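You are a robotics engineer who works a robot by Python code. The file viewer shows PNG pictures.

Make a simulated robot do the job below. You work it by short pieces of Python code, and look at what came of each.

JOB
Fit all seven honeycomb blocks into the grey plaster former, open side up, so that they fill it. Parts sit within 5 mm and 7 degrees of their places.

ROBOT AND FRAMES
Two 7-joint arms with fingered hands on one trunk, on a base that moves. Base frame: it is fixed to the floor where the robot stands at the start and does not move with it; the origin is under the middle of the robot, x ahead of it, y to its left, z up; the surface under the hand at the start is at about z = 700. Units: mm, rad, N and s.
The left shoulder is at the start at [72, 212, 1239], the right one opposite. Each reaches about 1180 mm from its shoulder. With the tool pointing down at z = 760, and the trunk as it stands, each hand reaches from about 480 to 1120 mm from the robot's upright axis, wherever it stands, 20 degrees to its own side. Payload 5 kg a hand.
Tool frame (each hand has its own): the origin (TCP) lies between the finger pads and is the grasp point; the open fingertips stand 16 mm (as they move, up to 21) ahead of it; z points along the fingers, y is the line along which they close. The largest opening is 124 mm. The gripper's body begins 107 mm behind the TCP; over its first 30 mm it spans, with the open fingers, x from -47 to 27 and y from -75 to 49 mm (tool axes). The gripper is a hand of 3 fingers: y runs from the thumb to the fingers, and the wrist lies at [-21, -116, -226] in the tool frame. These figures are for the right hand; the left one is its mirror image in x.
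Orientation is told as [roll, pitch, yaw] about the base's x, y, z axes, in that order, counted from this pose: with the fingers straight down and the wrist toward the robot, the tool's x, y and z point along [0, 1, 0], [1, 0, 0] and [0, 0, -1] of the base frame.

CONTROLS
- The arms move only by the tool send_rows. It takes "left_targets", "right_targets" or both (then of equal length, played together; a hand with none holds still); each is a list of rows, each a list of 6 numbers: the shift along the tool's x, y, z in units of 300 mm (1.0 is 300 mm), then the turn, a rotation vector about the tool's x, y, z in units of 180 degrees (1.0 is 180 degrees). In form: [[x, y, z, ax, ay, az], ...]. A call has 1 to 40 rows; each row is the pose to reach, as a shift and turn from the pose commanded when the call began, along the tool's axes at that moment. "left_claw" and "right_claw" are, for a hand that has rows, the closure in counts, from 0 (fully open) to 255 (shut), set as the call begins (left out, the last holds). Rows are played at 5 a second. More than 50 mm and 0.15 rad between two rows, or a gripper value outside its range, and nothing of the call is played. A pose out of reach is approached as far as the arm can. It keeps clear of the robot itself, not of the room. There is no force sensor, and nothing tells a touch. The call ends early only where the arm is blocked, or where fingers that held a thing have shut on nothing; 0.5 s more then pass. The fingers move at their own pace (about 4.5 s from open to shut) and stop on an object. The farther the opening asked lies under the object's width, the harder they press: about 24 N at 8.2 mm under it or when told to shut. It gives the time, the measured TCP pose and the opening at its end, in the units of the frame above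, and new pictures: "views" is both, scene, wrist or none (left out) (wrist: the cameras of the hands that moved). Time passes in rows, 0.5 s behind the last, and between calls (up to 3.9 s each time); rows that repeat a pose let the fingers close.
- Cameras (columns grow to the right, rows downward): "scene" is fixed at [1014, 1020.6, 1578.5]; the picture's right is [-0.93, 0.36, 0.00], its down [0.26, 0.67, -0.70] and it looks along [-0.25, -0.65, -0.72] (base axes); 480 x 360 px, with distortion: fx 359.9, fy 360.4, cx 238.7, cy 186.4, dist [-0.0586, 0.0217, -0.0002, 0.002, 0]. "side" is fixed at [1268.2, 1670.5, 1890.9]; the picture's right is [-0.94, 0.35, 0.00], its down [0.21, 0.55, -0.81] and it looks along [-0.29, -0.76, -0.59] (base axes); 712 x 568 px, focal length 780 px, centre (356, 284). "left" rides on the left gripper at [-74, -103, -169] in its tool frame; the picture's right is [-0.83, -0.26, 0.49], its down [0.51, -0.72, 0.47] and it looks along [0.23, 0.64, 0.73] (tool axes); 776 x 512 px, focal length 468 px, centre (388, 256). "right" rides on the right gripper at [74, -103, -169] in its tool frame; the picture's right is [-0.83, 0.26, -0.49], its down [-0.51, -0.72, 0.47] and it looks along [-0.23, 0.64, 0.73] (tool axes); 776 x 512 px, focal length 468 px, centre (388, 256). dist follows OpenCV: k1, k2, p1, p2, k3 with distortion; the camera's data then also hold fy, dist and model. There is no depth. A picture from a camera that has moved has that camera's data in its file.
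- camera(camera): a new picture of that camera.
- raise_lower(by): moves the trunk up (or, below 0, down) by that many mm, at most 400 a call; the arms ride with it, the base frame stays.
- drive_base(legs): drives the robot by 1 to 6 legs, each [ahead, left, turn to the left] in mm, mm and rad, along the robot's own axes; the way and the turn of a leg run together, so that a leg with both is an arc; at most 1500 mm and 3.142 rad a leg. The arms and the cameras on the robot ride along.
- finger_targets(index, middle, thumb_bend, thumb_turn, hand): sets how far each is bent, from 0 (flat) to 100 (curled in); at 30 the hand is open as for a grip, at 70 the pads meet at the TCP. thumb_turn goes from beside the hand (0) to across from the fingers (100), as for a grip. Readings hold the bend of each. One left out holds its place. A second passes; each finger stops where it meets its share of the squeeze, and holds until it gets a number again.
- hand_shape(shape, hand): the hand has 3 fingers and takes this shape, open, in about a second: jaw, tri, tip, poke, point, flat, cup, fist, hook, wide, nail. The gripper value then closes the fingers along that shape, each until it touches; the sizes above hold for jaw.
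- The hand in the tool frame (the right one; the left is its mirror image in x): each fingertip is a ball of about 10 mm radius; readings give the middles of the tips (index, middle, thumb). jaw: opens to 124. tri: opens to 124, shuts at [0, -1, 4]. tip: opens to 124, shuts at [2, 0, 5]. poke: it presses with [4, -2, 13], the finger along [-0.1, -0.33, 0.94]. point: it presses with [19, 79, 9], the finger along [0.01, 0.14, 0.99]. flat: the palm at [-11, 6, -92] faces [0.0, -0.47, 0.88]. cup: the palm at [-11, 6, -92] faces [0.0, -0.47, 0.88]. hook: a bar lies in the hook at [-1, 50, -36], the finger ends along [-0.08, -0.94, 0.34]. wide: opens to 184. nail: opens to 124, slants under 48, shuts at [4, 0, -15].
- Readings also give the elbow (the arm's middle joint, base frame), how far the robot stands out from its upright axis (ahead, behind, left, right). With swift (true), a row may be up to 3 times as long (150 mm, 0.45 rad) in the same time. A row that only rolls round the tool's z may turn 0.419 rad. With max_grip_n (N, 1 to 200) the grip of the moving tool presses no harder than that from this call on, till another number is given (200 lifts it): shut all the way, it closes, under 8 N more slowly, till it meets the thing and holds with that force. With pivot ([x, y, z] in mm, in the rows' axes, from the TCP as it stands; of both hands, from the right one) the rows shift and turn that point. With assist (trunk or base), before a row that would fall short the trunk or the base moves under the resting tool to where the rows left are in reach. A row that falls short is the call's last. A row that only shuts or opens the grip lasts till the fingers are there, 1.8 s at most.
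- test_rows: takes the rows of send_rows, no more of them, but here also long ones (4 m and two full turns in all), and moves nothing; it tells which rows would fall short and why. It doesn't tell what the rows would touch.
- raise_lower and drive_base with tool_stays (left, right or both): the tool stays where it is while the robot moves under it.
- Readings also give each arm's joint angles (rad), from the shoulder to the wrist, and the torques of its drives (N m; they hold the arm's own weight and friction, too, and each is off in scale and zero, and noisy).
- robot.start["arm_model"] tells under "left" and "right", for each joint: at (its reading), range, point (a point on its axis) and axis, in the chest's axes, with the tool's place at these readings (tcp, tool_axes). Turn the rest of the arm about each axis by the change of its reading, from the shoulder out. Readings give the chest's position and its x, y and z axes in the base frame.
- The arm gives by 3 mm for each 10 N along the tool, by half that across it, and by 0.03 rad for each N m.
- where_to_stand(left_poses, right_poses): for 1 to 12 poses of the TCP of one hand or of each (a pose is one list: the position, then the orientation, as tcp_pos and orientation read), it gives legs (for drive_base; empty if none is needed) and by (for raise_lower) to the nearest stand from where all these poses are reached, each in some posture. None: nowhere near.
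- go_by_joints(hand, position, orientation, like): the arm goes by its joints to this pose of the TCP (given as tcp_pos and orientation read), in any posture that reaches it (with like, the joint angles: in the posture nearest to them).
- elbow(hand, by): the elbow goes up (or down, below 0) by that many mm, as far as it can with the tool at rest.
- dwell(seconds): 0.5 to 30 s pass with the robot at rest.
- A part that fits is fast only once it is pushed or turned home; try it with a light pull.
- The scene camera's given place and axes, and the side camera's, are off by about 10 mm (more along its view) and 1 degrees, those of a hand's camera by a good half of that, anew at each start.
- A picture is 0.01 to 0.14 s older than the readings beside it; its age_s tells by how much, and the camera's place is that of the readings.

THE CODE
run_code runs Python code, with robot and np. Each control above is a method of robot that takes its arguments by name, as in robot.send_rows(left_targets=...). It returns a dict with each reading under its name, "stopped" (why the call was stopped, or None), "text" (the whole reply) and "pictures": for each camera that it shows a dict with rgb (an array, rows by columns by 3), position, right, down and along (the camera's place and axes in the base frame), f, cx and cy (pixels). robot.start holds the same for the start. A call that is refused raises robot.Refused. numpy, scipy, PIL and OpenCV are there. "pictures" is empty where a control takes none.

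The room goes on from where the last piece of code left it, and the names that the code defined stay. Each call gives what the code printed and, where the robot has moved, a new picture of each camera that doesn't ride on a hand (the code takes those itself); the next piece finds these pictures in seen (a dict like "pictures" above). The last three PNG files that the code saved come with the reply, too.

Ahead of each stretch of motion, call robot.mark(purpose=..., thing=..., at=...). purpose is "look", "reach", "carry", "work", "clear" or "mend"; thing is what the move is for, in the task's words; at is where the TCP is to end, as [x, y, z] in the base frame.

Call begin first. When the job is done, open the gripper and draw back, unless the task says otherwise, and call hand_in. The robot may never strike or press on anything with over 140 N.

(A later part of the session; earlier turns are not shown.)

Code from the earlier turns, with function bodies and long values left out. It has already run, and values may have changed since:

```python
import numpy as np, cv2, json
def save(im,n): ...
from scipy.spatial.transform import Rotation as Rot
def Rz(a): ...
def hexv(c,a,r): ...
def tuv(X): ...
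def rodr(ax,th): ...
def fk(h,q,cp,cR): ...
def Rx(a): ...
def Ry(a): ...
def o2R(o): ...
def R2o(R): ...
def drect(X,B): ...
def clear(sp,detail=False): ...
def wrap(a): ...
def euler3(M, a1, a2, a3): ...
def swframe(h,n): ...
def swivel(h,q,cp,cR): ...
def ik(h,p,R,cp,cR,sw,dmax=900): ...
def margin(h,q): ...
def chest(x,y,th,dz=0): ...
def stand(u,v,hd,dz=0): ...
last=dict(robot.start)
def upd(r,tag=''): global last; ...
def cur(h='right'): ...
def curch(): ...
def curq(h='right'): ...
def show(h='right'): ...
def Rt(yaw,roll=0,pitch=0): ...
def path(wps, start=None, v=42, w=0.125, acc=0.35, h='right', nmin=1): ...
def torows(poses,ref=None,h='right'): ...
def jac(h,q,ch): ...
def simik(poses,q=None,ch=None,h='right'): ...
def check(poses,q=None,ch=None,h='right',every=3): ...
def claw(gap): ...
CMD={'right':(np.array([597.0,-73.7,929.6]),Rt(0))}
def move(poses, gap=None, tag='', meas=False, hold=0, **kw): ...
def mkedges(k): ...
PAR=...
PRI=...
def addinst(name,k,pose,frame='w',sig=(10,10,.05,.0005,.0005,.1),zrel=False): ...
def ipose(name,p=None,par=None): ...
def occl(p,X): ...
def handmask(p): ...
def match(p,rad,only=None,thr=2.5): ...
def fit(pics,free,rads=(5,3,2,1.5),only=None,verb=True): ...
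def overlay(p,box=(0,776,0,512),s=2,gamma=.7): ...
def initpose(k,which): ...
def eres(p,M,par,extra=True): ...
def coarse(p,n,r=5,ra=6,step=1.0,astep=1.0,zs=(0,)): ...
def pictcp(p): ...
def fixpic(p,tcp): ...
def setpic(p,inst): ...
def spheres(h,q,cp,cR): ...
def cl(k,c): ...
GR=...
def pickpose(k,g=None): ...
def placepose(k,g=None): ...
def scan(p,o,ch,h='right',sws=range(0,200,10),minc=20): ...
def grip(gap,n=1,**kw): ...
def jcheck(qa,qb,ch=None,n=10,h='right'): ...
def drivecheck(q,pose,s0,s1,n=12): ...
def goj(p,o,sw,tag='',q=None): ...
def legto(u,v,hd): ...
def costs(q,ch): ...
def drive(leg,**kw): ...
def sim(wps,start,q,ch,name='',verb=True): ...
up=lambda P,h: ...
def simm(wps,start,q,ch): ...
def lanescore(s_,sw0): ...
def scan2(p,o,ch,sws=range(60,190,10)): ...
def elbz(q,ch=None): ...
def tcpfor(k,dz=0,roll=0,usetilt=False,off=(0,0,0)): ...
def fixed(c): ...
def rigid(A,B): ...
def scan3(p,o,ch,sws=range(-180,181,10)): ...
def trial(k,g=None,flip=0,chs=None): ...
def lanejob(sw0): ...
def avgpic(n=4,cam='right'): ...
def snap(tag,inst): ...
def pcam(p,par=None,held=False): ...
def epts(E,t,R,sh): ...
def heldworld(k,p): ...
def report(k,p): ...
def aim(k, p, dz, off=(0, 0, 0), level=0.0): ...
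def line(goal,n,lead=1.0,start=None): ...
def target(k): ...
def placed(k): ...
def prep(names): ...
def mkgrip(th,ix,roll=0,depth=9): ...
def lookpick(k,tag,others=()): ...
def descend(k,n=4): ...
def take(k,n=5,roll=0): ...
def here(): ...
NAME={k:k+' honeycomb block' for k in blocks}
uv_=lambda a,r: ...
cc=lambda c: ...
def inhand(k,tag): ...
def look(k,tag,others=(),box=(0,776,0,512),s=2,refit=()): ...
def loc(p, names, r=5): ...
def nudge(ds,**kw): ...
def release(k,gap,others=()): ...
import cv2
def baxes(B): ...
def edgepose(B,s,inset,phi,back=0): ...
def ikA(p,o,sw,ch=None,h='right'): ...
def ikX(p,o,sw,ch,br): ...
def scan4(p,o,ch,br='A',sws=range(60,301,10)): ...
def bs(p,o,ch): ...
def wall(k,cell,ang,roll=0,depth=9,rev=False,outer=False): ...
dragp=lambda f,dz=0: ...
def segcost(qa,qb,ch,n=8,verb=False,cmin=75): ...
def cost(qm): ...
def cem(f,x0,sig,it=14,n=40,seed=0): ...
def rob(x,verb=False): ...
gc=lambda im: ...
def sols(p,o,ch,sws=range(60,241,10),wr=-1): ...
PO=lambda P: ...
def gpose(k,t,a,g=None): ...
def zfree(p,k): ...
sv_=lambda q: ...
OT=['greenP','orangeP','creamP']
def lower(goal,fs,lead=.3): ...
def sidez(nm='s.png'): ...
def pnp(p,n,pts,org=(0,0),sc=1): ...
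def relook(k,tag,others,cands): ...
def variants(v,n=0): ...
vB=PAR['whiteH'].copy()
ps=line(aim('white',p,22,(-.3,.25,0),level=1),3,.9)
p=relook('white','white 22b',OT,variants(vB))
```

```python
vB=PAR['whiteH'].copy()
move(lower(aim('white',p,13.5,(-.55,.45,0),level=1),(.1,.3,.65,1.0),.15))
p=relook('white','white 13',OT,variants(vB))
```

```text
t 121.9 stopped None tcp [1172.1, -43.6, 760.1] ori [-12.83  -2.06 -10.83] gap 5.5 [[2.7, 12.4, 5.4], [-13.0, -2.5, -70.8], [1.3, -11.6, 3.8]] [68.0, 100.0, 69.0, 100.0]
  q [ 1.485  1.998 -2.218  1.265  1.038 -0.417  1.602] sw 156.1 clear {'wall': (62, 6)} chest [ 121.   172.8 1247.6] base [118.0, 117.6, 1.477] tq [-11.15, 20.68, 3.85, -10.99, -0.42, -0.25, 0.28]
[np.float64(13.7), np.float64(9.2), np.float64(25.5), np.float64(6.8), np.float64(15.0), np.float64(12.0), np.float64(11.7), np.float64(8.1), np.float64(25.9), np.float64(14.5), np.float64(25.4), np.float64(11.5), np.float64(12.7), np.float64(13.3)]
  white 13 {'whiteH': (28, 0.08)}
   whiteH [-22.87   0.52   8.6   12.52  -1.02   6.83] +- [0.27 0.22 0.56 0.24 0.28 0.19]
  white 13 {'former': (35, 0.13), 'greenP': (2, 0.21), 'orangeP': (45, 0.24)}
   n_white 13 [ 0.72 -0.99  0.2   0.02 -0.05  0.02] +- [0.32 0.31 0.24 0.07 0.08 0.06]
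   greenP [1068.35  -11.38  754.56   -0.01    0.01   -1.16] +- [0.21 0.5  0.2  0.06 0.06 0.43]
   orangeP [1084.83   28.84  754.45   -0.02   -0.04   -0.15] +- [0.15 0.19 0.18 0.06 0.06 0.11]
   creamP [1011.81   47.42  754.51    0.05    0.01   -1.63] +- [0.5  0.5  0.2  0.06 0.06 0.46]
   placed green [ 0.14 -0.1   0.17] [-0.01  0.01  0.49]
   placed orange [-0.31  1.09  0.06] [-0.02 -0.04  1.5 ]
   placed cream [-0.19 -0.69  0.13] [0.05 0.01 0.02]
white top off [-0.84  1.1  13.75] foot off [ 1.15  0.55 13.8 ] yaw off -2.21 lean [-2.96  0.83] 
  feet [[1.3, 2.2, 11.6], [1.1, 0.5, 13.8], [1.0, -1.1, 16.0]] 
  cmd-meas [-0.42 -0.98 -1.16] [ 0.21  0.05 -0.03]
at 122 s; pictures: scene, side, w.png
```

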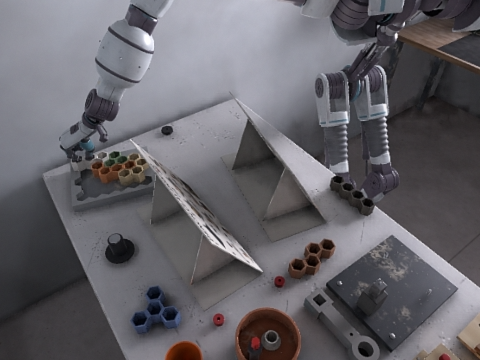

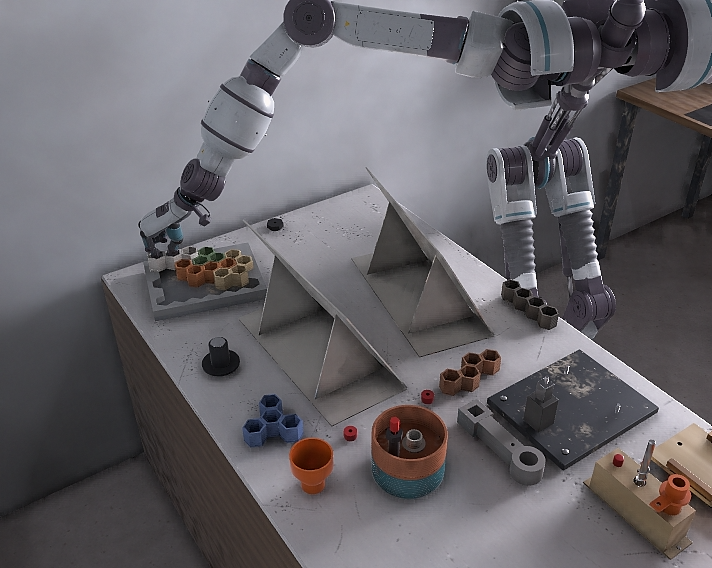

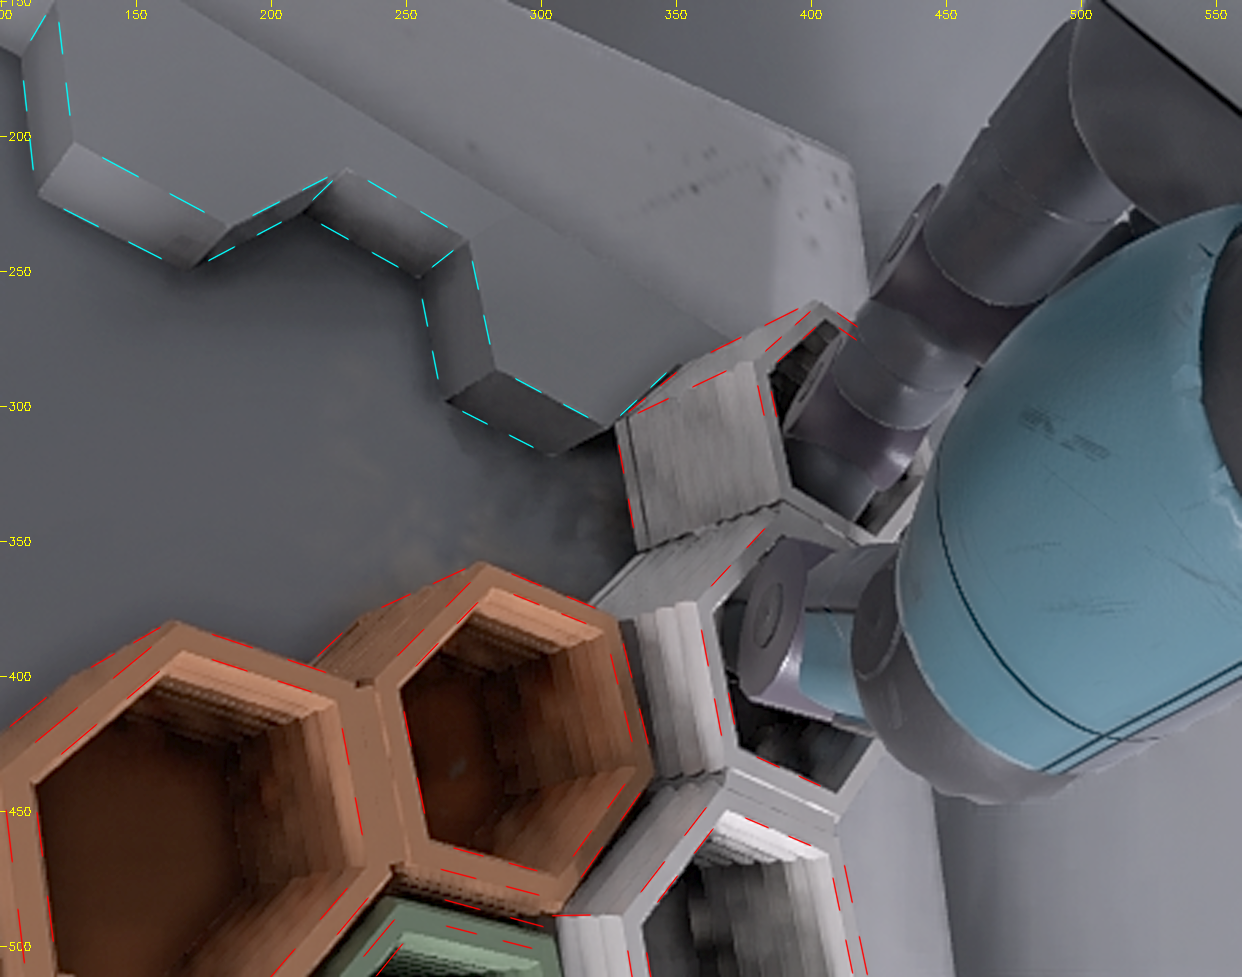

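```python
vC=PAR['whiteH'].copy();vF=vC+(vB-vC)*.25
PAR['whiteH']=vF.copy();report('white',p)
g1=aim('white',p,16,(-.5,.55,-.3),level=.5);g2=aim('white',p,10.5,(-.4,.5,-.2),level=1)
print(g1[0]-CMD['right'][0],g2[0]-CMD['right'][0])
move(line(g1,2)+line(g2,2,start=g1))
p=relook('white','white 10',OT,variants(vF))
```

```text
white top off [-0.65  0.99 14.04] foot off [ 0.83  0.51 14.07] yaw off -1.64 lean [-2.2   0.71] 
  feet [[0.9, 1.7, 12.4], [0.8, 0.5, 14.1], [0.7, -0.7, 15.7]] 
  cmd-meas [-0.42 -0.98 -1.16] [ 0.21  0.05 -0.03]
[-0.61   0.33   1.513] [ 0.069  0.148 -4.419]
t 123.0 stopped None tcp [1173.7, -45.0, 754.8] ori [-12.32   0.23  -9.63] gap 5.5 [[2.7, 12.4, 5.4], [-13.0, -2.5, -70.8], [2.6, -11.5, 3.1]] [68.0, 100.0, 69.0, 100.0]
  q [ 1.454  1.976 -2.231  1.232  1.178 -0.353  1.484] sw 158.9 clear {'wall': (61, 5)} chest [ 121.4  172.9 1247.6] base [118.0, 117.6, 1.477] tq [-11.44, 22.24, 2.98, -12.21, -0.53, -0.38, 0.41]
[np.float64(9.3), np.float64(7.4), np.float64(24.1), np.float64(6.9), np.float64(24.4), np.float64(11.0), np.float64(24.4), np.float64(7.3), np.float64(12.9), np.float64(9.3), np.float64(15.1), np.float64(13.1), np.float64(10.6), np.float64(11.9)]
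  white 10 {'whiteH': (28, 0.05)}
   whiteH [-22.87   1.11   8.87  12.3   -0.62   5.75] +- [0.27 0.22 0.56 0.27 0.27 0.19]
  white 10 {'former': (36, 0.14), 'greenP': (3, 0.25), 'orangeP': (47, 0.22)}
   n_white 10 [-0.25 -0.92 -1.42  0.05 -0.08 -0.03] +- [0.29 0.3  0.24 0.07 0.07 0.06]
   greenP [1068.73  -10.84  754.52   -0.01    0.02   -1.01] +- [0.2  0.3  0.2  0.06 0.06 0.41]
   orangeP [1084.93   28.88  754.49   -0.01   -0.05   -0.28] +- [0.15 0.17 0.17 0.05 0.06 0.11]
   creamP [1011.81   47.42  754.51    0.05    0.01   -1.63] +- [0.5  0.5  0.2  0.06 0.06 0.46]
   placed green [0.52 0.44 0.14] [-0.01  0.02  0.64]
   placed orange [-0.2   1.13  0.09] [-0.01 -0.05  1.38]
   placed cream [-0.19 -0.69  0.13] [0.05 0.01 0.02]
white top off [0.05 1.3  9.89] foot off [0.29 1.28 9.89] yaw off -2.07 lean [-0.37  0.03] 
  feet [[0.4, 2.8, 9.6], [0.3, 1.3, 9.9], [0.2, -0.2, 10.2]] 
  cmd-meas [-1.95  0.57 -0.28] [-0.02  0.09  0.21]
at 123 s; pictures: scene, side, w.png
```

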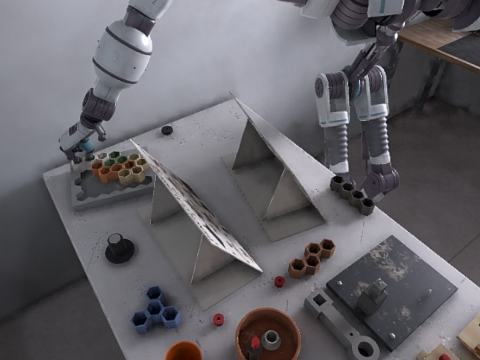

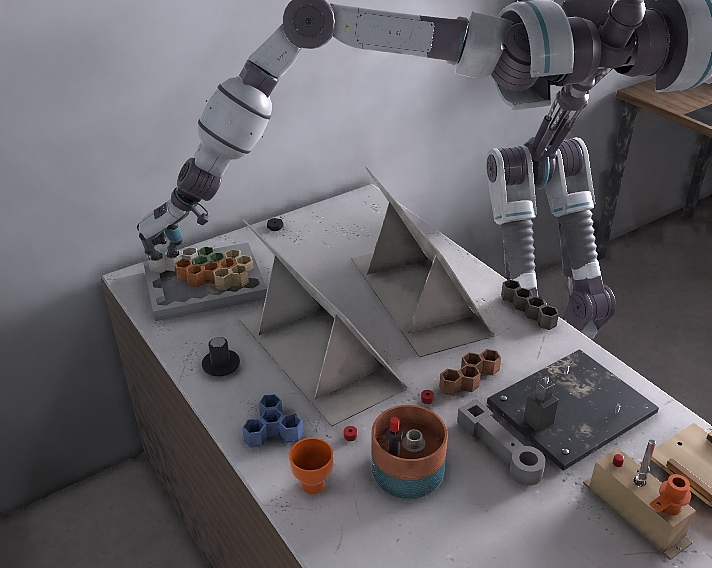

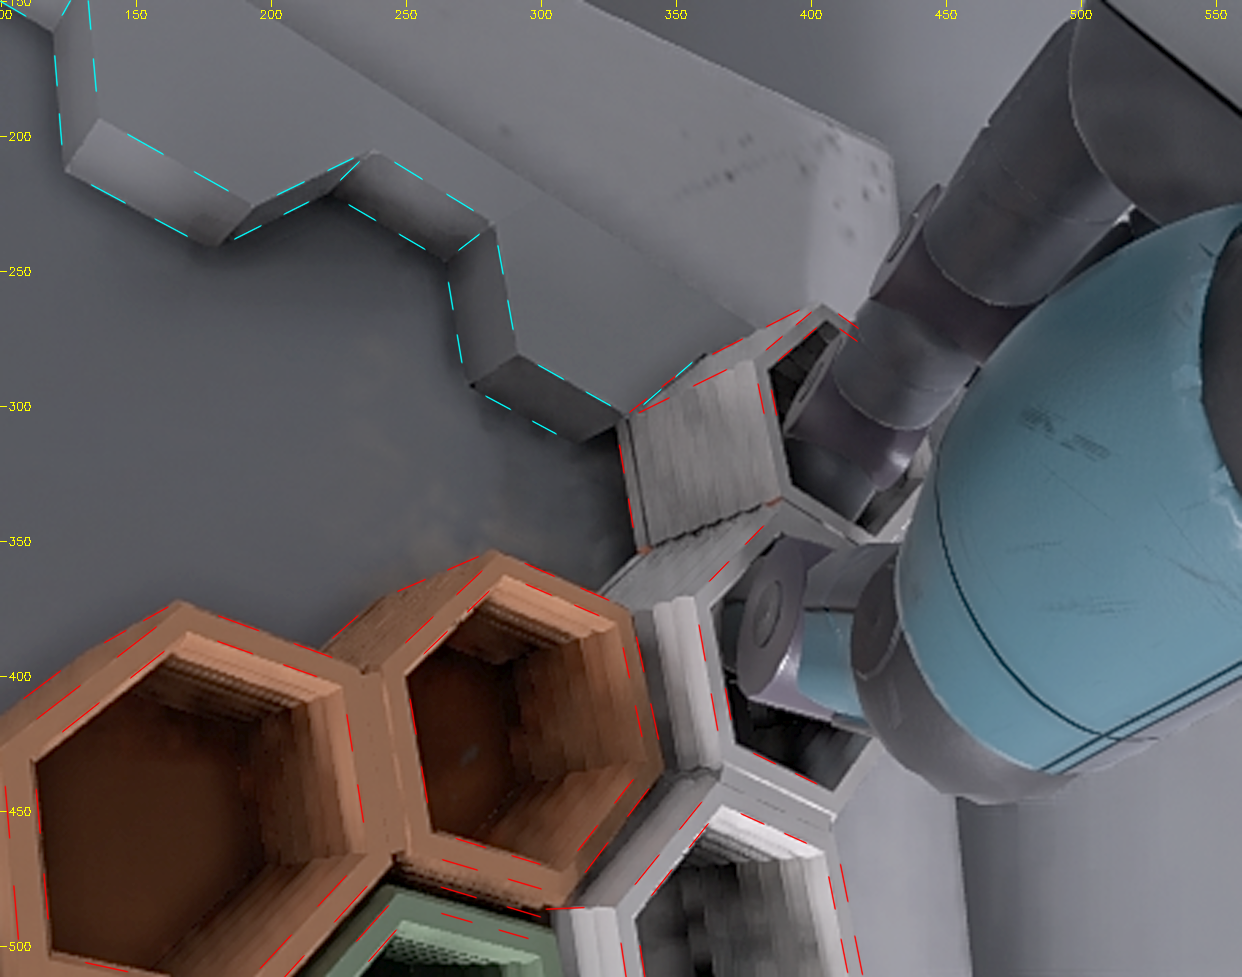

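```python
vB=PAR['whiteH'].copy()
move(lower(aim('white',p,-.8,(0,.2,0),level=0),(.25,.65,1.0),.5))
p=relook('white','white in',OT,variants(vB))
```

```text
t 124.1 stopped None tcp [1173.1, -43.4, 745.7] ori [-12.2    0.23  -7.51] gap 4.8 [[2.7, 12.4, 5.4], [-13.0, -2.5, -70.8], [1.4, -11.8, 2.8]] [68.0, 100.0, 69.0, 100.0]
  q [ 1.473  1.96  -2.271  1.218  1.145 -0.316  1.501] sw 160.2 clear {'wall': (62, 5)} chest [ 121.1  172.2 1247.9] base [118.0, 117.6, 1.477] tq [-11.39, 19.48, 2.22, -9.74, -0.12, -0.1, 0.22]
[np.float64(19.8), np.float64(10.0), np.float64(13.4), np.float64(10.3), np.float64(10.4), np.float64(19.8), np.float64(19.7), np.float64(10.8), np.float64(10.1), np.float64(10.1), np.float64(9.5), np.float64(19.4), np.float64(10.2), np.float64(11.9)]
  white in {'whiteH': (24, 0.08)}
   whiteH [-22.64   1.2    9.03  12.19  -0.2    4.75] +- [0.31 0.23 0.63 0.34 0.31 0.21]
  white in {'former': (39, 0.1), 'greenP': (4, 0.16), 'orangeP': (51, 0.18)}
   n_white in [-0.2  -0.45  0.7   0.08  0.   -0.05] +- [0.28 0.29 0.19 0.07 0.07 0.05]
   greenP [1068.49  -10.91  754.53   -0.01    0.02   -1.02] +- [0.19 0.28 0.2  0.06 0.06 0.41]
   orangeP [1084.9    28.94  754.57    0.02   -0.04   -0.09] +- [0.13 0.17 0.17 0.05 0.05 0.11]
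   creamP [1011.81   47.42  754.51    0.05    0.01   -1.63] +- [0.5  0.5  0.2  0.06 0.06 0.46]
   placed green [0.28 0.37 0.14] [-0.01  0.02  0.63]
   placed orange [-0.24  1.18  0.17] [ 0.02 -0.04  1.57]
   placed cream [-0.19 -0.69  0.13] [0.05 0.01 0.02]
white top off [ 0.39  0.72 -0.41] foot off [ 0.39  0.7  -0.41] yaw off -1.00 lean [0.   0.02] 
  feet [[0.4, 1.4, -0.4], [0.4, 0.7, -0.4], [0.4, -0.0, -0.4]] 
  cmd-meas [-1.36 -1.32 -1.87] [-0.14  0.11  0.16]
at 124 s; pictures: scene, side, w.png
```

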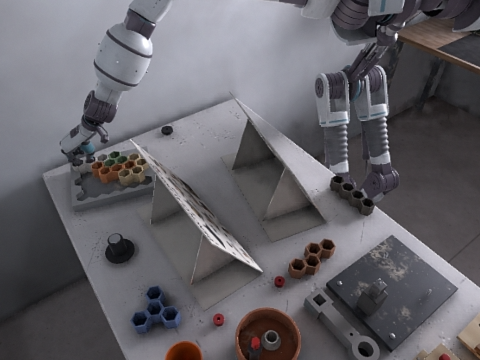

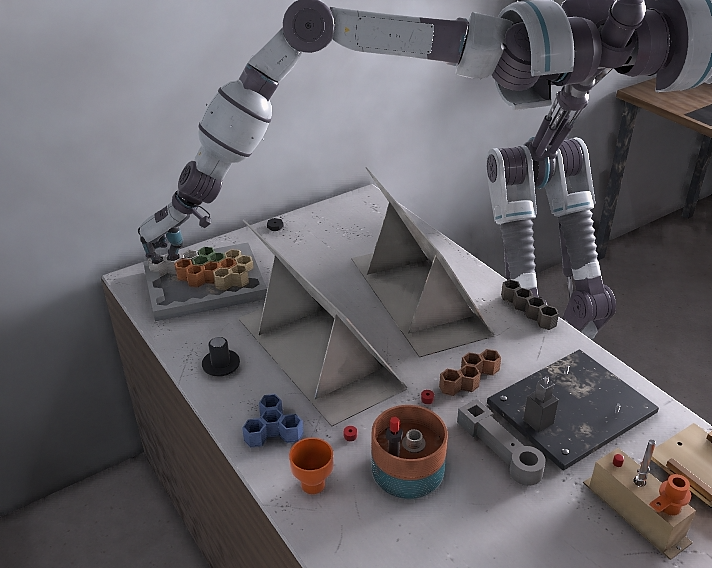

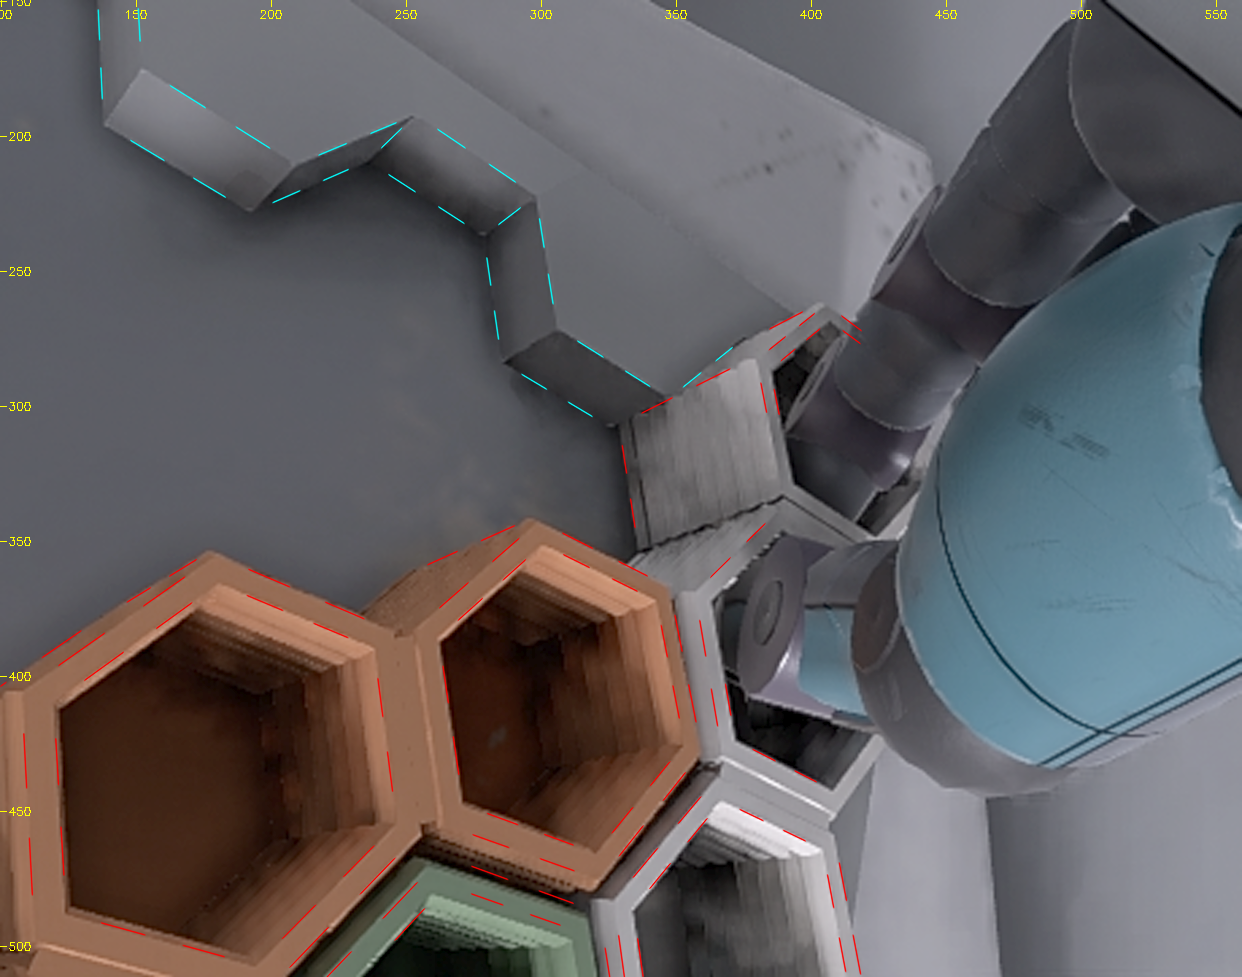

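```python
p=release('white',16,OT);OT=['greenP','orangeP','creamP','whiteP']
nudge([(0,1,10),(0,5,35),(0,10,60)])
p=snap('white left',['former']+OT);PRI['n_white left']=(np.zeros(6),np.array([2,2,2,.0015,.0015,.0015]))
for n_ in OT: PRI[n_]=(PAR[n_].copy(),np.array([1,1,.2,.001,.001,.02]))
loc(p,['former']+OT);save(overlay(p),'w.png')
ch=curch()
for roll in(2,5,8):
    g=mkgrip(cl('blue',8)+uv_(0,6.85),cl('blue',9)+uv_(0,30.0),roll);g['yaw']-=2;pk=pickpose('blue',g);s=sols(*pk,ch,range(170,200,5),1)[0]
    print(roll,pk,s[1],s[2].round(2),clear(spheres('right',s[2],*ch),True));e,qh=sim([up(pk,28),(pk[0]+[20,0,75],pk[1])],PO(pk),s[2],ch,'lift')
    for wr,sw in((-1,140),(-1,150),(1,200),(1,215)):
        for s in sols(*placepose('blue',g),ch,[sw],wr): print('     place',s[1],s[2].round(2),s[3],round(s[4],2),sv_(s[2])[-1])
```

```text
t 125.6 stopped None tcp [1173.4, -44.3, 744.0] ori [-12.2    0.23  -7.51] gap 16.0 [[1.3, 17.1, 4.8], [-13.0, -2.4, -67.3], [1.1, -19.3, 3.3]] [64.0, 98.0, 65.0, 100.0]
  q [ 1.477  1.96  -2.271  1.22   1.138 -0.318  1.506] sw 159.9 clear {'wall': (64, 5)} chest [ 121.6  172.1 1247.9] base [118.1, 117.6, 1.477] tq [-11.18, 20.47, 2.96, -11.99, -0.28, -0.1, 0.24]
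  white rel {'whiteP': (20, 0.2), 'former': (37, 0.13), 'greenP': (4, 0.08), 'orangeP': (50, 0.18)}
   n_white rel [-0.53 -0.89 -0.41  0.08  0.01 -0.04] +- [0.28 0.29 0.18 0.07 0.07 0.05]
   whiteP [1152.17  -37.97  754.41    0.01    0.01   -1.6 ] +- [0.21 0.26 0.27 0.11 0.11 0.2 ]
   greenP [1068.49  -10.93  754.53   -0.01    0.02   -1.06] +- [0.19 0.28 0.2  0.06 0.06 0.41]
   orangeP [1084.89   28.91  754.6     0.02   -0.04   -0.07] +- [0.13 0.17 0.16 0.05 0.06 0.11]
   creamP [1011.81   47.42  754.51    0.05    0.01   -1.63] +- [0.5  0.5  0.2  0.06 0.06 0.46]
   placed white [ 0.48  0.05 -0.  ] [0.01 0.01 0.06]
   placed green [0.28 0.35 0.14] [-0.01  0.02  0.6 ]
   placed orange [-0.24  1.15  0.21] [ 0.02 -0.04  1.59]
   placed cream [-0.19 -0.69  0.13] [0.05 0.01 0.02]
t 126.7 stopped None tcp [1172.9, -34.5, 806.4] ori [-12.32   0.11  -7.51] gap 16.9 [[2.9, 18.5, 5.3], [-12.7, -4.7, -57.4], [0.3, -18.8, 3.9]] [64.0, 93.0, 65.0, 100.0]
  q [ 1.358  2.051 -2.08   1.306  1.223 -0.38   1.377] sw 155.5 clear {'wall': (74, 5)} chest [ 121.2  172.1 1247.9] base [118.0, 117.6, 1.477] tq [-11.3, 23.75, 4.01, -11.86, -0.39, 0.12, 0.28]
  white left {'former': (40, 0.11), 'greenP': (4, 0.12), 'orangeP': (49, 0.22), 'whiteP': (53, 0.12)}
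   n_white left [-0.96 -0.71  0.16  0.02 -0.02 -0.03] +- [0.37 0.37 0.23 0.07 0.07 0.06]
   greenP [1069.02  -10.55  754.53   -0.01    0.02   -0.85] +- [0.25 0.45 0.2  0.06 0.06 0.84]
   orangeP [1084.95   29.04  754.56    0.01   -0.04   -0.18] +- [0.14 0.19 0.18 0.06 0.06 0.14]
   creamP [1011.81   47.42  754.51    0.05    0.01   -1.63] +- [1.   1.   0.2  0.06 0.06 1.15]
   whiteP [1152.19  -37.11  754.38    0.01    0.01   -2.65] +- [0.17 0.19 0.18 0.06 0.06 0.14]
   placed green [0.81 0.73 0.14] [-0.01  0.02  0.8 ]
   placed orange [-0.18  1.28  0.16] [ 0.01 -0.04  1.48]
   placed cream [-0.19 -0.69  0.13] [0.05 0.01 0.02]
   placed white [ 0.5   0.91 -0.03] [ 0.01  0.01 -1.  ]
2 (array([1059.645,  574.75 ,  732.637]), array([ 2.   ,  0.   , 77.152])) 170 [-0.7   1.98 -0.19  1.05  0.89  0.53  1.35] {'b2': (32, 9), 'table': (84, 6), 'funnel': (62, 5)}
lift          n=4 sw 170..173->173 j2 1.99..2.04 j4min 1.07 marg j1:0.51 dq 0.10 {'b2': (14, 9, 'r1')} [-0.49  2.04 -0.43  1.07  0.85  0.6   1.44] 
     place 140 [ 1.71  2.1  -2.19  1.43  0.86 -0.36  1.64] (np.float64(35.06693878873186), 'b2', 6) 0.37 0.123
     place 150 [ 1.52  2.04 -2.16  1.43  0.74 -0.27  1.91] (np.float64(35.0631309694195), 'b2', 6) 0.4 0.122
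     place 200 [ 0.01  1.88 -1.42  1.43  2.28  0.36  1.07] (np.float64(34.98683075890258), 'b2', 6) 0.59 0.1
     place 215 [-0.48  1.93 -1.16  1.43  2.23  0.5   1.33] (np.float64(34.929833247400424), 'b2', 6) 0.64 0.131
5 (array([1059.51 ,  574.781,  732.53 ]), array([ 5.   ,  0.   , 77.152])) 180 [-0.79  2.05 -0.27  1.    1.06  0.67  1.34] {'b2': (37, 13), 'table': (83, 6), 'funnel': (64, 5)}
lift          n=4 sw -179..180->-178 j2 2.05..2.09 j4min 1.02 marg j1:0.42 dq 0.09 {'b2': (21, 9, 'r1')} [-0.6   2.09 -0.47  1.02  1.01  0.73  1.43] 
     place 140 [ 1.72  2.11 -2.21  1.42  0.85 -0.31  1.67] (np.float64(41.24506458972131), 'b2', 6) 0.35 0.119
     place 150 [ 1.54  2.05 -2.19  1.42  0.67 -0.22  2.  ] (np.float64(41.24213179492115), 'b2', 6) 0.38 0.129
     place 200 [ 0.05  1.87 -1.47  1.42  2.21  0.41  1.15] (np.float64(41.16550443622829), 'b2', 6) 0.65 0.106
     place 215 [-0.46  1.91 -1.18  1.42  2.2   0.55  1.38] (np.float64(41.1015899780345), 'b2', 6) 0.66 0.139
8 (array([1059.366,  574.814,  732.413]), array([ 8.   ,  0.   , 77.152])) 175 [-0.82  2.   -0.17  0.95  0.91  0.69  1.45] {'b2': (34, 13), 'table': (83, 6), 'funnel': (66, 5)}
lift          n=4 sw 174..176->176 j2 2.00..2.03 j4min 0.97 marg j1:0.39 dq 0.11 {'b2': (29, 9, 'r1')} [-0.6   2.03 -0.38  0.97  0.85  0.75  1.54] 
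     place 140 [ 1.74  2.13 -2.23  1.41  0.84 -0.25  1.69] (np.float64(48.47351642560082), 'b2', 6) 0.34 0.118
     place 150 [ 1.57  2.06 -2.22  1.41  0.55 -0.17  2.12] (np.float64(48.47086954047708), 'b2', 6) 0.35 0.143
     place 200 [ 0.1   1.85 -1.52  1.41  2.16  0.45  1.22] (np.float64(48.39723784474849), 'b2', 6) 0.71 0.113
     place 215 [-0.44  1.89 -1.2   1.41  2.18  0.6   1.41] (np.float64(48.32754019818094), 'b2', 6) 0.68 0.147
at 127 s; pictures: scene, side, w.png
```

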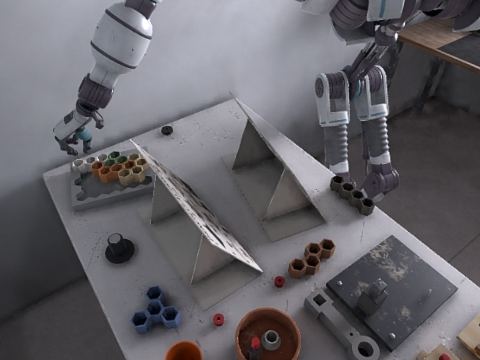

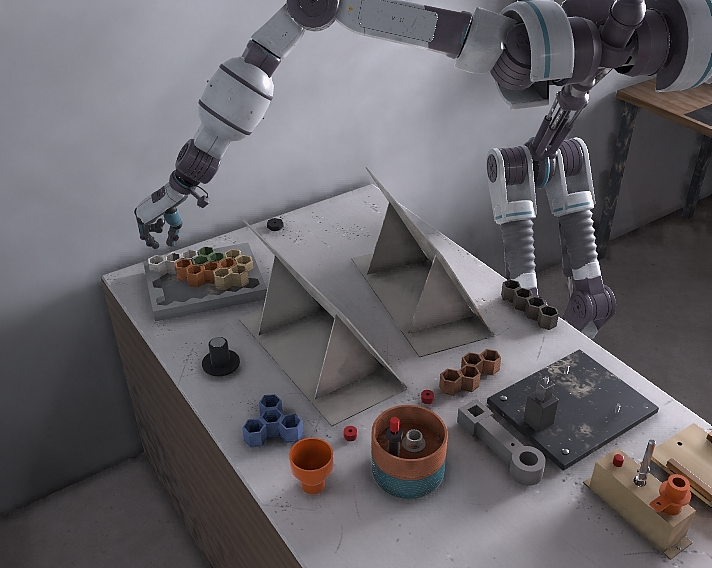

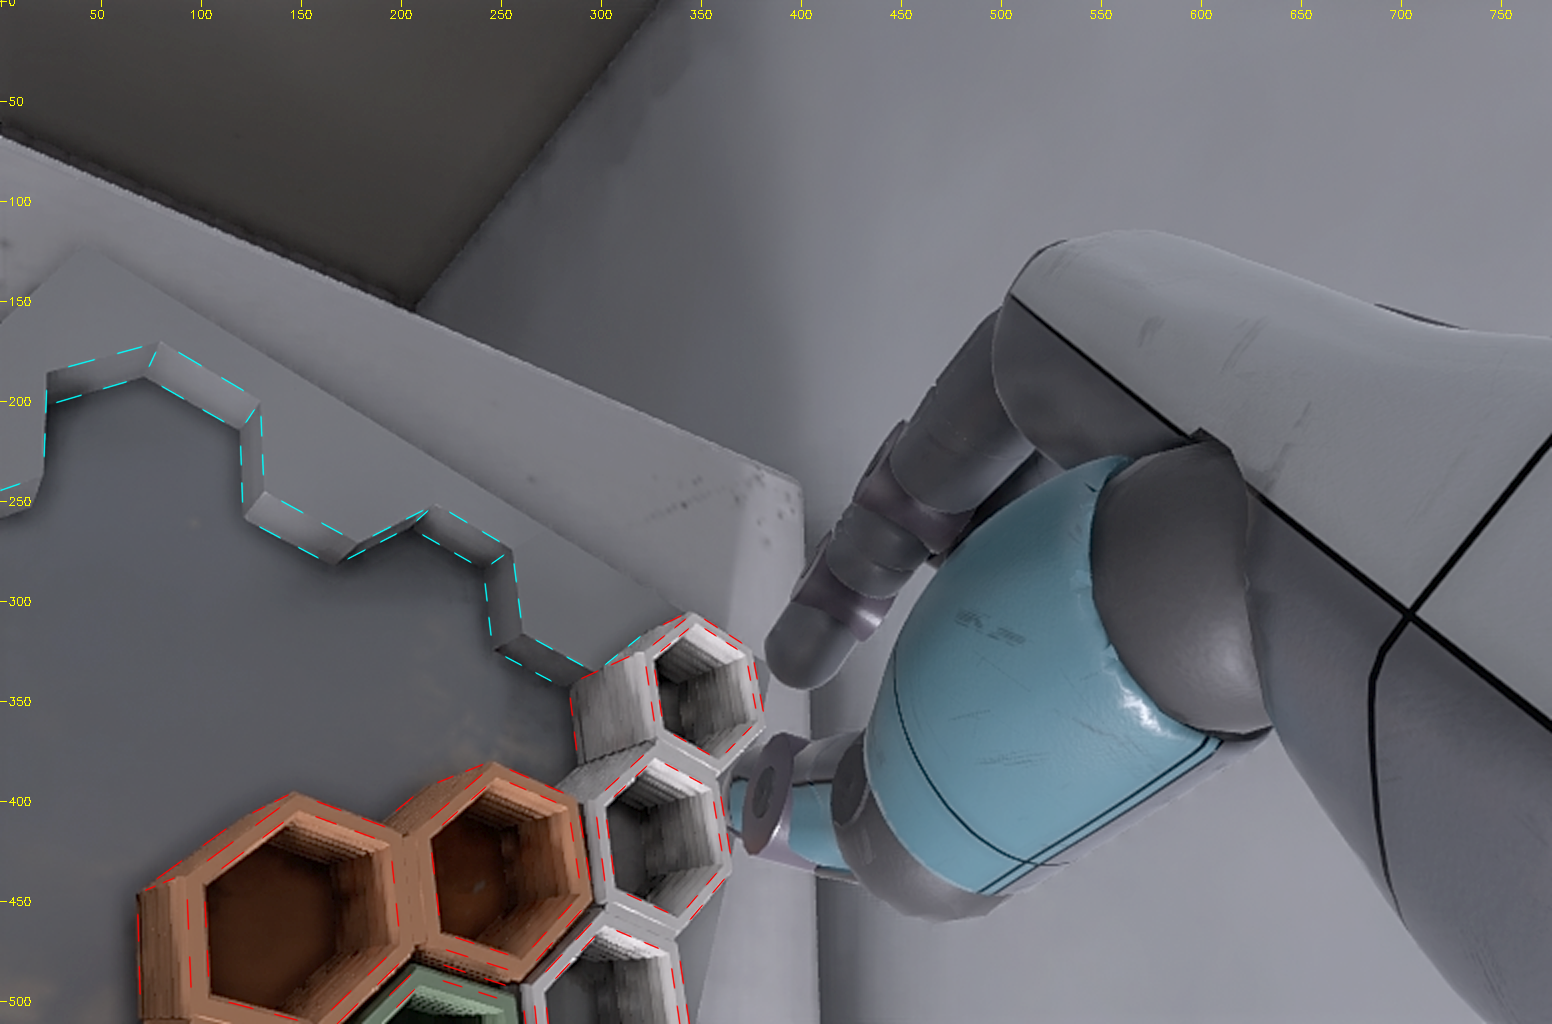

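```python
g=mkgrip(cl('blue',8)+uv_(0,6.85),cl('blue',9)+uv_(0,30.0),7);g['yaw']-=2;GR['blue']=g;pk=pickpose('blue');hv=(pk[0]+[16,0,66],pk[1])
wpB=[(np.array([1172,40,850]),[-10,0,0]),(np.array([1150,330,880]),[-2,0,38]),(hv[0]+[18,-35,35],hv[1]-[1,0,5]),hv]
ps=path(wpB);q=check(ps,every=2);print([sv_(x[0])[-1] for x in simik(ps)])
e,q=sim([up(pk,28),pk],ps[-1],q,ch,'down');print(clear(spheres('right',q,*ch),True))
qh=sols(*hv,ch,[177],1)[0][2];segcost(curq(),qh,ch,verb=True);jcheck(curq(),qh)
```

```text
1 [1172.   11.  838.] q [ 1.32  2.1  -1.95  1.38  1.22 -0.4   1.31] sw 151 {'b2': (76, 9)} 
   3 [1170.   92.  860.] q [ 1.29  2.11 -1.83  1.44  1.23 -0.39  1.2 ] sw 145 {'b2': (52, 9)} 
   5 [1165.  175.  871.] q [ 1.27  2.08 -1.72  1.46  1.31 -0.35  1.02] sw 142 {'b2': (60, 9)} 
   7 [1158.  258.  878.] q [ 1.27  2.04 -1.63  1.45  1.5  -0.32  0.7 ] sw 137 {'b2': (69, 9)} 
   9 [1148.  341.  880.] q [ 1.4   1.96 -1.6   1.39  1.75 -0.38  0.26] sw 127 {'b2': (76, 9)} 
   11 [1132.  423.  870.] q [ 1.6   1.86 -1.66  1.3   1.99 -0.48 -0.17] sw 118 {'b2': (74, 9)} 
   13 [1108.  501.  849.] q [ 1.75  1.72 -1.75  1.16  2.24 -0.59 -0.55] sw 115 {'b2': (66, 9)} 
   15 [1082.  564.  812.] q [ 1.77  1.57 -1.84  1.03  2.49 -0.64 -0.83] sw 118 {'b2': (49, 9)} 
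   16 [1075.  575.  798.] q [ 1.75  1.53 -1.85  1.    2.56 -0.65 -0.89] sw 120 {'b2': (43, 9), 'funnel': (89, 6)} 
[np.float64(0.094), np.float64(0.098), np.float64(0.099), np.float64(0.097), np.float64(0.093), np.float64(0.087), np.float64(0.081), np.float64(0.08), np.float64(0.087), np.float64(0.099), np.float64(0.109), np.float64(0.115), np.float64(0.116), np.float64(0.113), np.float64(0.109), np.float64(0.105), np.float64(0.104)]
down          n=3 sw 121..128->128 j2 1.47..1.53 j4min 0.97 marg j5:0.06 dq 0.12 {'b2': (7, 13, 'r2')} [ 1.63  1.47 -1.89  0.97  2.8  -0.56 -1.06] 
{'b2': (7, 13), 'table': (83, 6), 'funnel': (65, 5)}
dev 250 sink 0 clear 43 self 442 L 849 A 1.68
  0.00 [1173.  -34.  805.] [-12.   0.  -7.] sw 155 {'wall': (74, 5)}
  0.10 [1224.   10.  870.] [-11.  -5.   0.] sw 158 {}
  0.20 [1262.   71.  924.] [-11.  -9.   9.] sw 161 {}
  0.30 [1285.  144.  964.] [-12. -12.  18.] sw 163 {}
  0.40 [1292.  225.  986.] [-12. -13.  27.] sw 166 {}
  0.50 [1285.  307.  990.] [-12. -12.  37.] sw 169 {}
  0.60 [1263.  386.  975.] [-11. -11.  46.] sw 171 {}
  0.70 [1229.  455.  945.] [-8. -8. 55.] sw 173 {}
  0.80 [1184.  511.  903.] [-4. -5. 63.] sw 175 {}
  0.90 [1132.  551.  853.] [ 1. -3. 70.] sw 176 {'b2': (80, 9)}
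  1.00 [1075.  575.  799.] [ 7.  0. 77.] sw 177 {'b2': (43, 9), 'funnel': (89, 6)}
at 127 s; pictures: none, as the robot has not moved
```

```python
best=None
for P1,O1 in(([1165,170,880],[-12,0,-4]),([1160,260,890],[-12,0,0]),([1160,260,890],[-3,0,5]),([1160,330,890],[-10,0,5])):
    e,qa=sim([(np.array([1172,20,842]),[-12,0,-7]),(np.array(P1),O1)],cur(),curq(),ch,'r');segcost(qa,qh,ch,verb=True)
e,qa=sim([(np.array([1172,20,842]),[-12,0,-7]),(np.array([1160,260,890]),[-12,0,0])],cur(),curq(),ch,'r');jcheck(qa,qh)
e,q=sim([up(pk,28),pk],PO(hv),qh,ch,'down');print(clear(spheres('right',q,*ch),True))
```

```text
r             n=7 sw 137..154->137 j2 2.04..2.09 j4min 1.33 marg j2:0.48 dq 0.09 {} [ 1.25  2.04 -1.62  1.47  1.17 -0.74  1.37] 
dev 191 sink 0 clear 43 self 443 L 616 A 1.61
r             n=9 sw 130..154->130 j2 1.97..2.09 j4min 1.33 marg j2:0.48 dq 0.09 {} [ 1.24  1.97 -1.48  1.47  1.14 -0.85  1.33] 
dev 165 sink 0 clear 43 self 449 L 519 A 1.55
r             n=9 sw 131..154->131 j2 2.03..2.09 j4min 1.33 marg j2:0.48 dq 0.09 {} [ 1.3   2.03 -1.57  1.49  1.2  -0.63  1.29] 
dev 176 sink 0 clear 43 self 444 L 538 A 1.45
r             n=11 sw 125..154->125 j2 1.90..2.09 j4min 1.33 marg j2:0.48 dq 0.09 {} [ 1.26  1.9  -1.41  1.44  1.12 -0.86  1.28] 
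dev 145 sink 0 clear 43 self 454 L 454 A 1.47
r             n=9 sw 130..154->130 j2 1.97..2.09 j4min 1.33 marg j2:0.48 dq 0.09 {} [ 1.24  1.97 -1.48  1.47  1.14 -0.85  1.33] 
  0.00 [1160.  260.  890.] [-12.  -0.  -0.] sw 130 {}
  0.10 [1196.  280.  916.] [-11.  -5.   6.] sw 136 {}
  0.20 [1223.  310.  939.] [-10.  -9.  12.] sw 141 {}
  0.30 [1240.  348.  956.] [-10. -12.  20.] sw 146 {}
  0.40 [1246.  392.  964.] [-10. -13.  28.] sw 151 {}
  0.50 [1241.  438.  961.] [ -9. -13.  37.] sw 156 {}
  0.60 [1225.  483.  946.] [ -8. -12.  46.] sw 161 {}
  0.70 [1198.  522.  920.] [ -7. -10.  54.] sw 165 {}
  0.80 [1164.  552.  885.] [-3. -7. 62.] sw 169 {}
  0.90 [1122.  570.  844.] [ 1. -3. 70.] sw 173 {'b2': (69, 9)}
  1.00 [1075.  575.  799.] [ 7.  0. 77.] sw 177 {'b2': (43, 9), 'funnel': (89, 6)}
down          n=3 sw 175..176->176 j2 2.01..2.03 j4min 0.97 marg j1:0.34 dq 0.10 {'b2': (31, 9, 'r0')} [-0.81  2.01 -0.19  0.97  0.94  0.68  1.42] 
{'b2': (35, 13), 'table': (83, 6), 'funnel': (65, 5)}
at 127 s; pictures: none, as the robot has not moved
```

```python
robot.mark(purpose='reach',thing=NAME['blue'],at=pk[0].tolist())
ps=path([(np.array([1172,20,842]),[-12,0,-7]),(np.array([1160,280,885]),[-11,0,2])]);move(ps,gap=56,meas=True)
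if not last['stopped']:
    c_=segcost(curq(),qh,curch(),verb=True)
    goj(*hv,None,q=qh)
    p=lookpick('blue','blue hover')
def boardz(nm='s.png'):
    pS=fixed('S');pC=fixed('C');save(np.hstack([cv2.resize(pS['rgb'][220:450,200:440],None,fx=4,fy=4,interpolation=cv2.INTER_CUBIC),cv2.resize(pC['rgb'][156:340,90:240],None,fx=5,fy=5,interpolation=cv2.INTER_CUBIC)]),nm)
boardz()
```

```text
t 129.1 stopped None tcp [1158.5, 279.3, 880.7] ori [-11.29   0.34   2.18] gap 53.6 [[0.3, 38.1, 4.8], [-12.7, -4.7, -57.4], [0.4, -38.4, 3.9]] [51.0, 93.0, 53.0, 100.0]
  q [ 1.26   1.946 -1.475  1.461  1.134 -0.838  1.312] sw 128.8 clear {} chest [ 121.2  172.9 1247.4] base [118.0, 117.6, 1.477] tq [1.95, 26.74, 8.38, -6.49, -0.94, 0.19, 0.32]
dev 161 sink 0 clear 43 self 451 L 500 A 1.51
asked q [-0.606  2.04  -0.391  0.998  0.9    0.726  1.493]
t 135.9 stopped None tcp [1076.5, 575.0, 799.0] ori [ 6.88  0.06 77.29] gap 53.4 [[0.3, 38.1, 4.8], [-12.7, -4.7, -57.4], [0.4, -38.4, 3.9]] [51.0, 93.0, 53.0, 100.0]
  q [-0.611  2.037 -0.382  0.995  0.89   0.723  1.494] sw 176.6 clear {'b2': (42, 9), 'funnel': (88, 6)} chest [ 120.7  172.2 1249.2] base [118.1, 117.6, 1.477] tq [22.59, 17.16, 0.39, -14.36, 0.7, 0.51, 0.27]
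  coarse blue0 85 2.8 [ 2. -3.  0.] 0.0
  blue hover {'blue0': (72, 0.16)}
   blue0 [1060.02  572.05    1.02   -0.      0.     79.14] +- [0.08 0.16 0.35 0.03 0.03 0.09]
   moved [ 1.993 -3.71   1.501 -0.     0.    -0.   ]
at 136 s; pictures: scene, side, w.png, s.png
```

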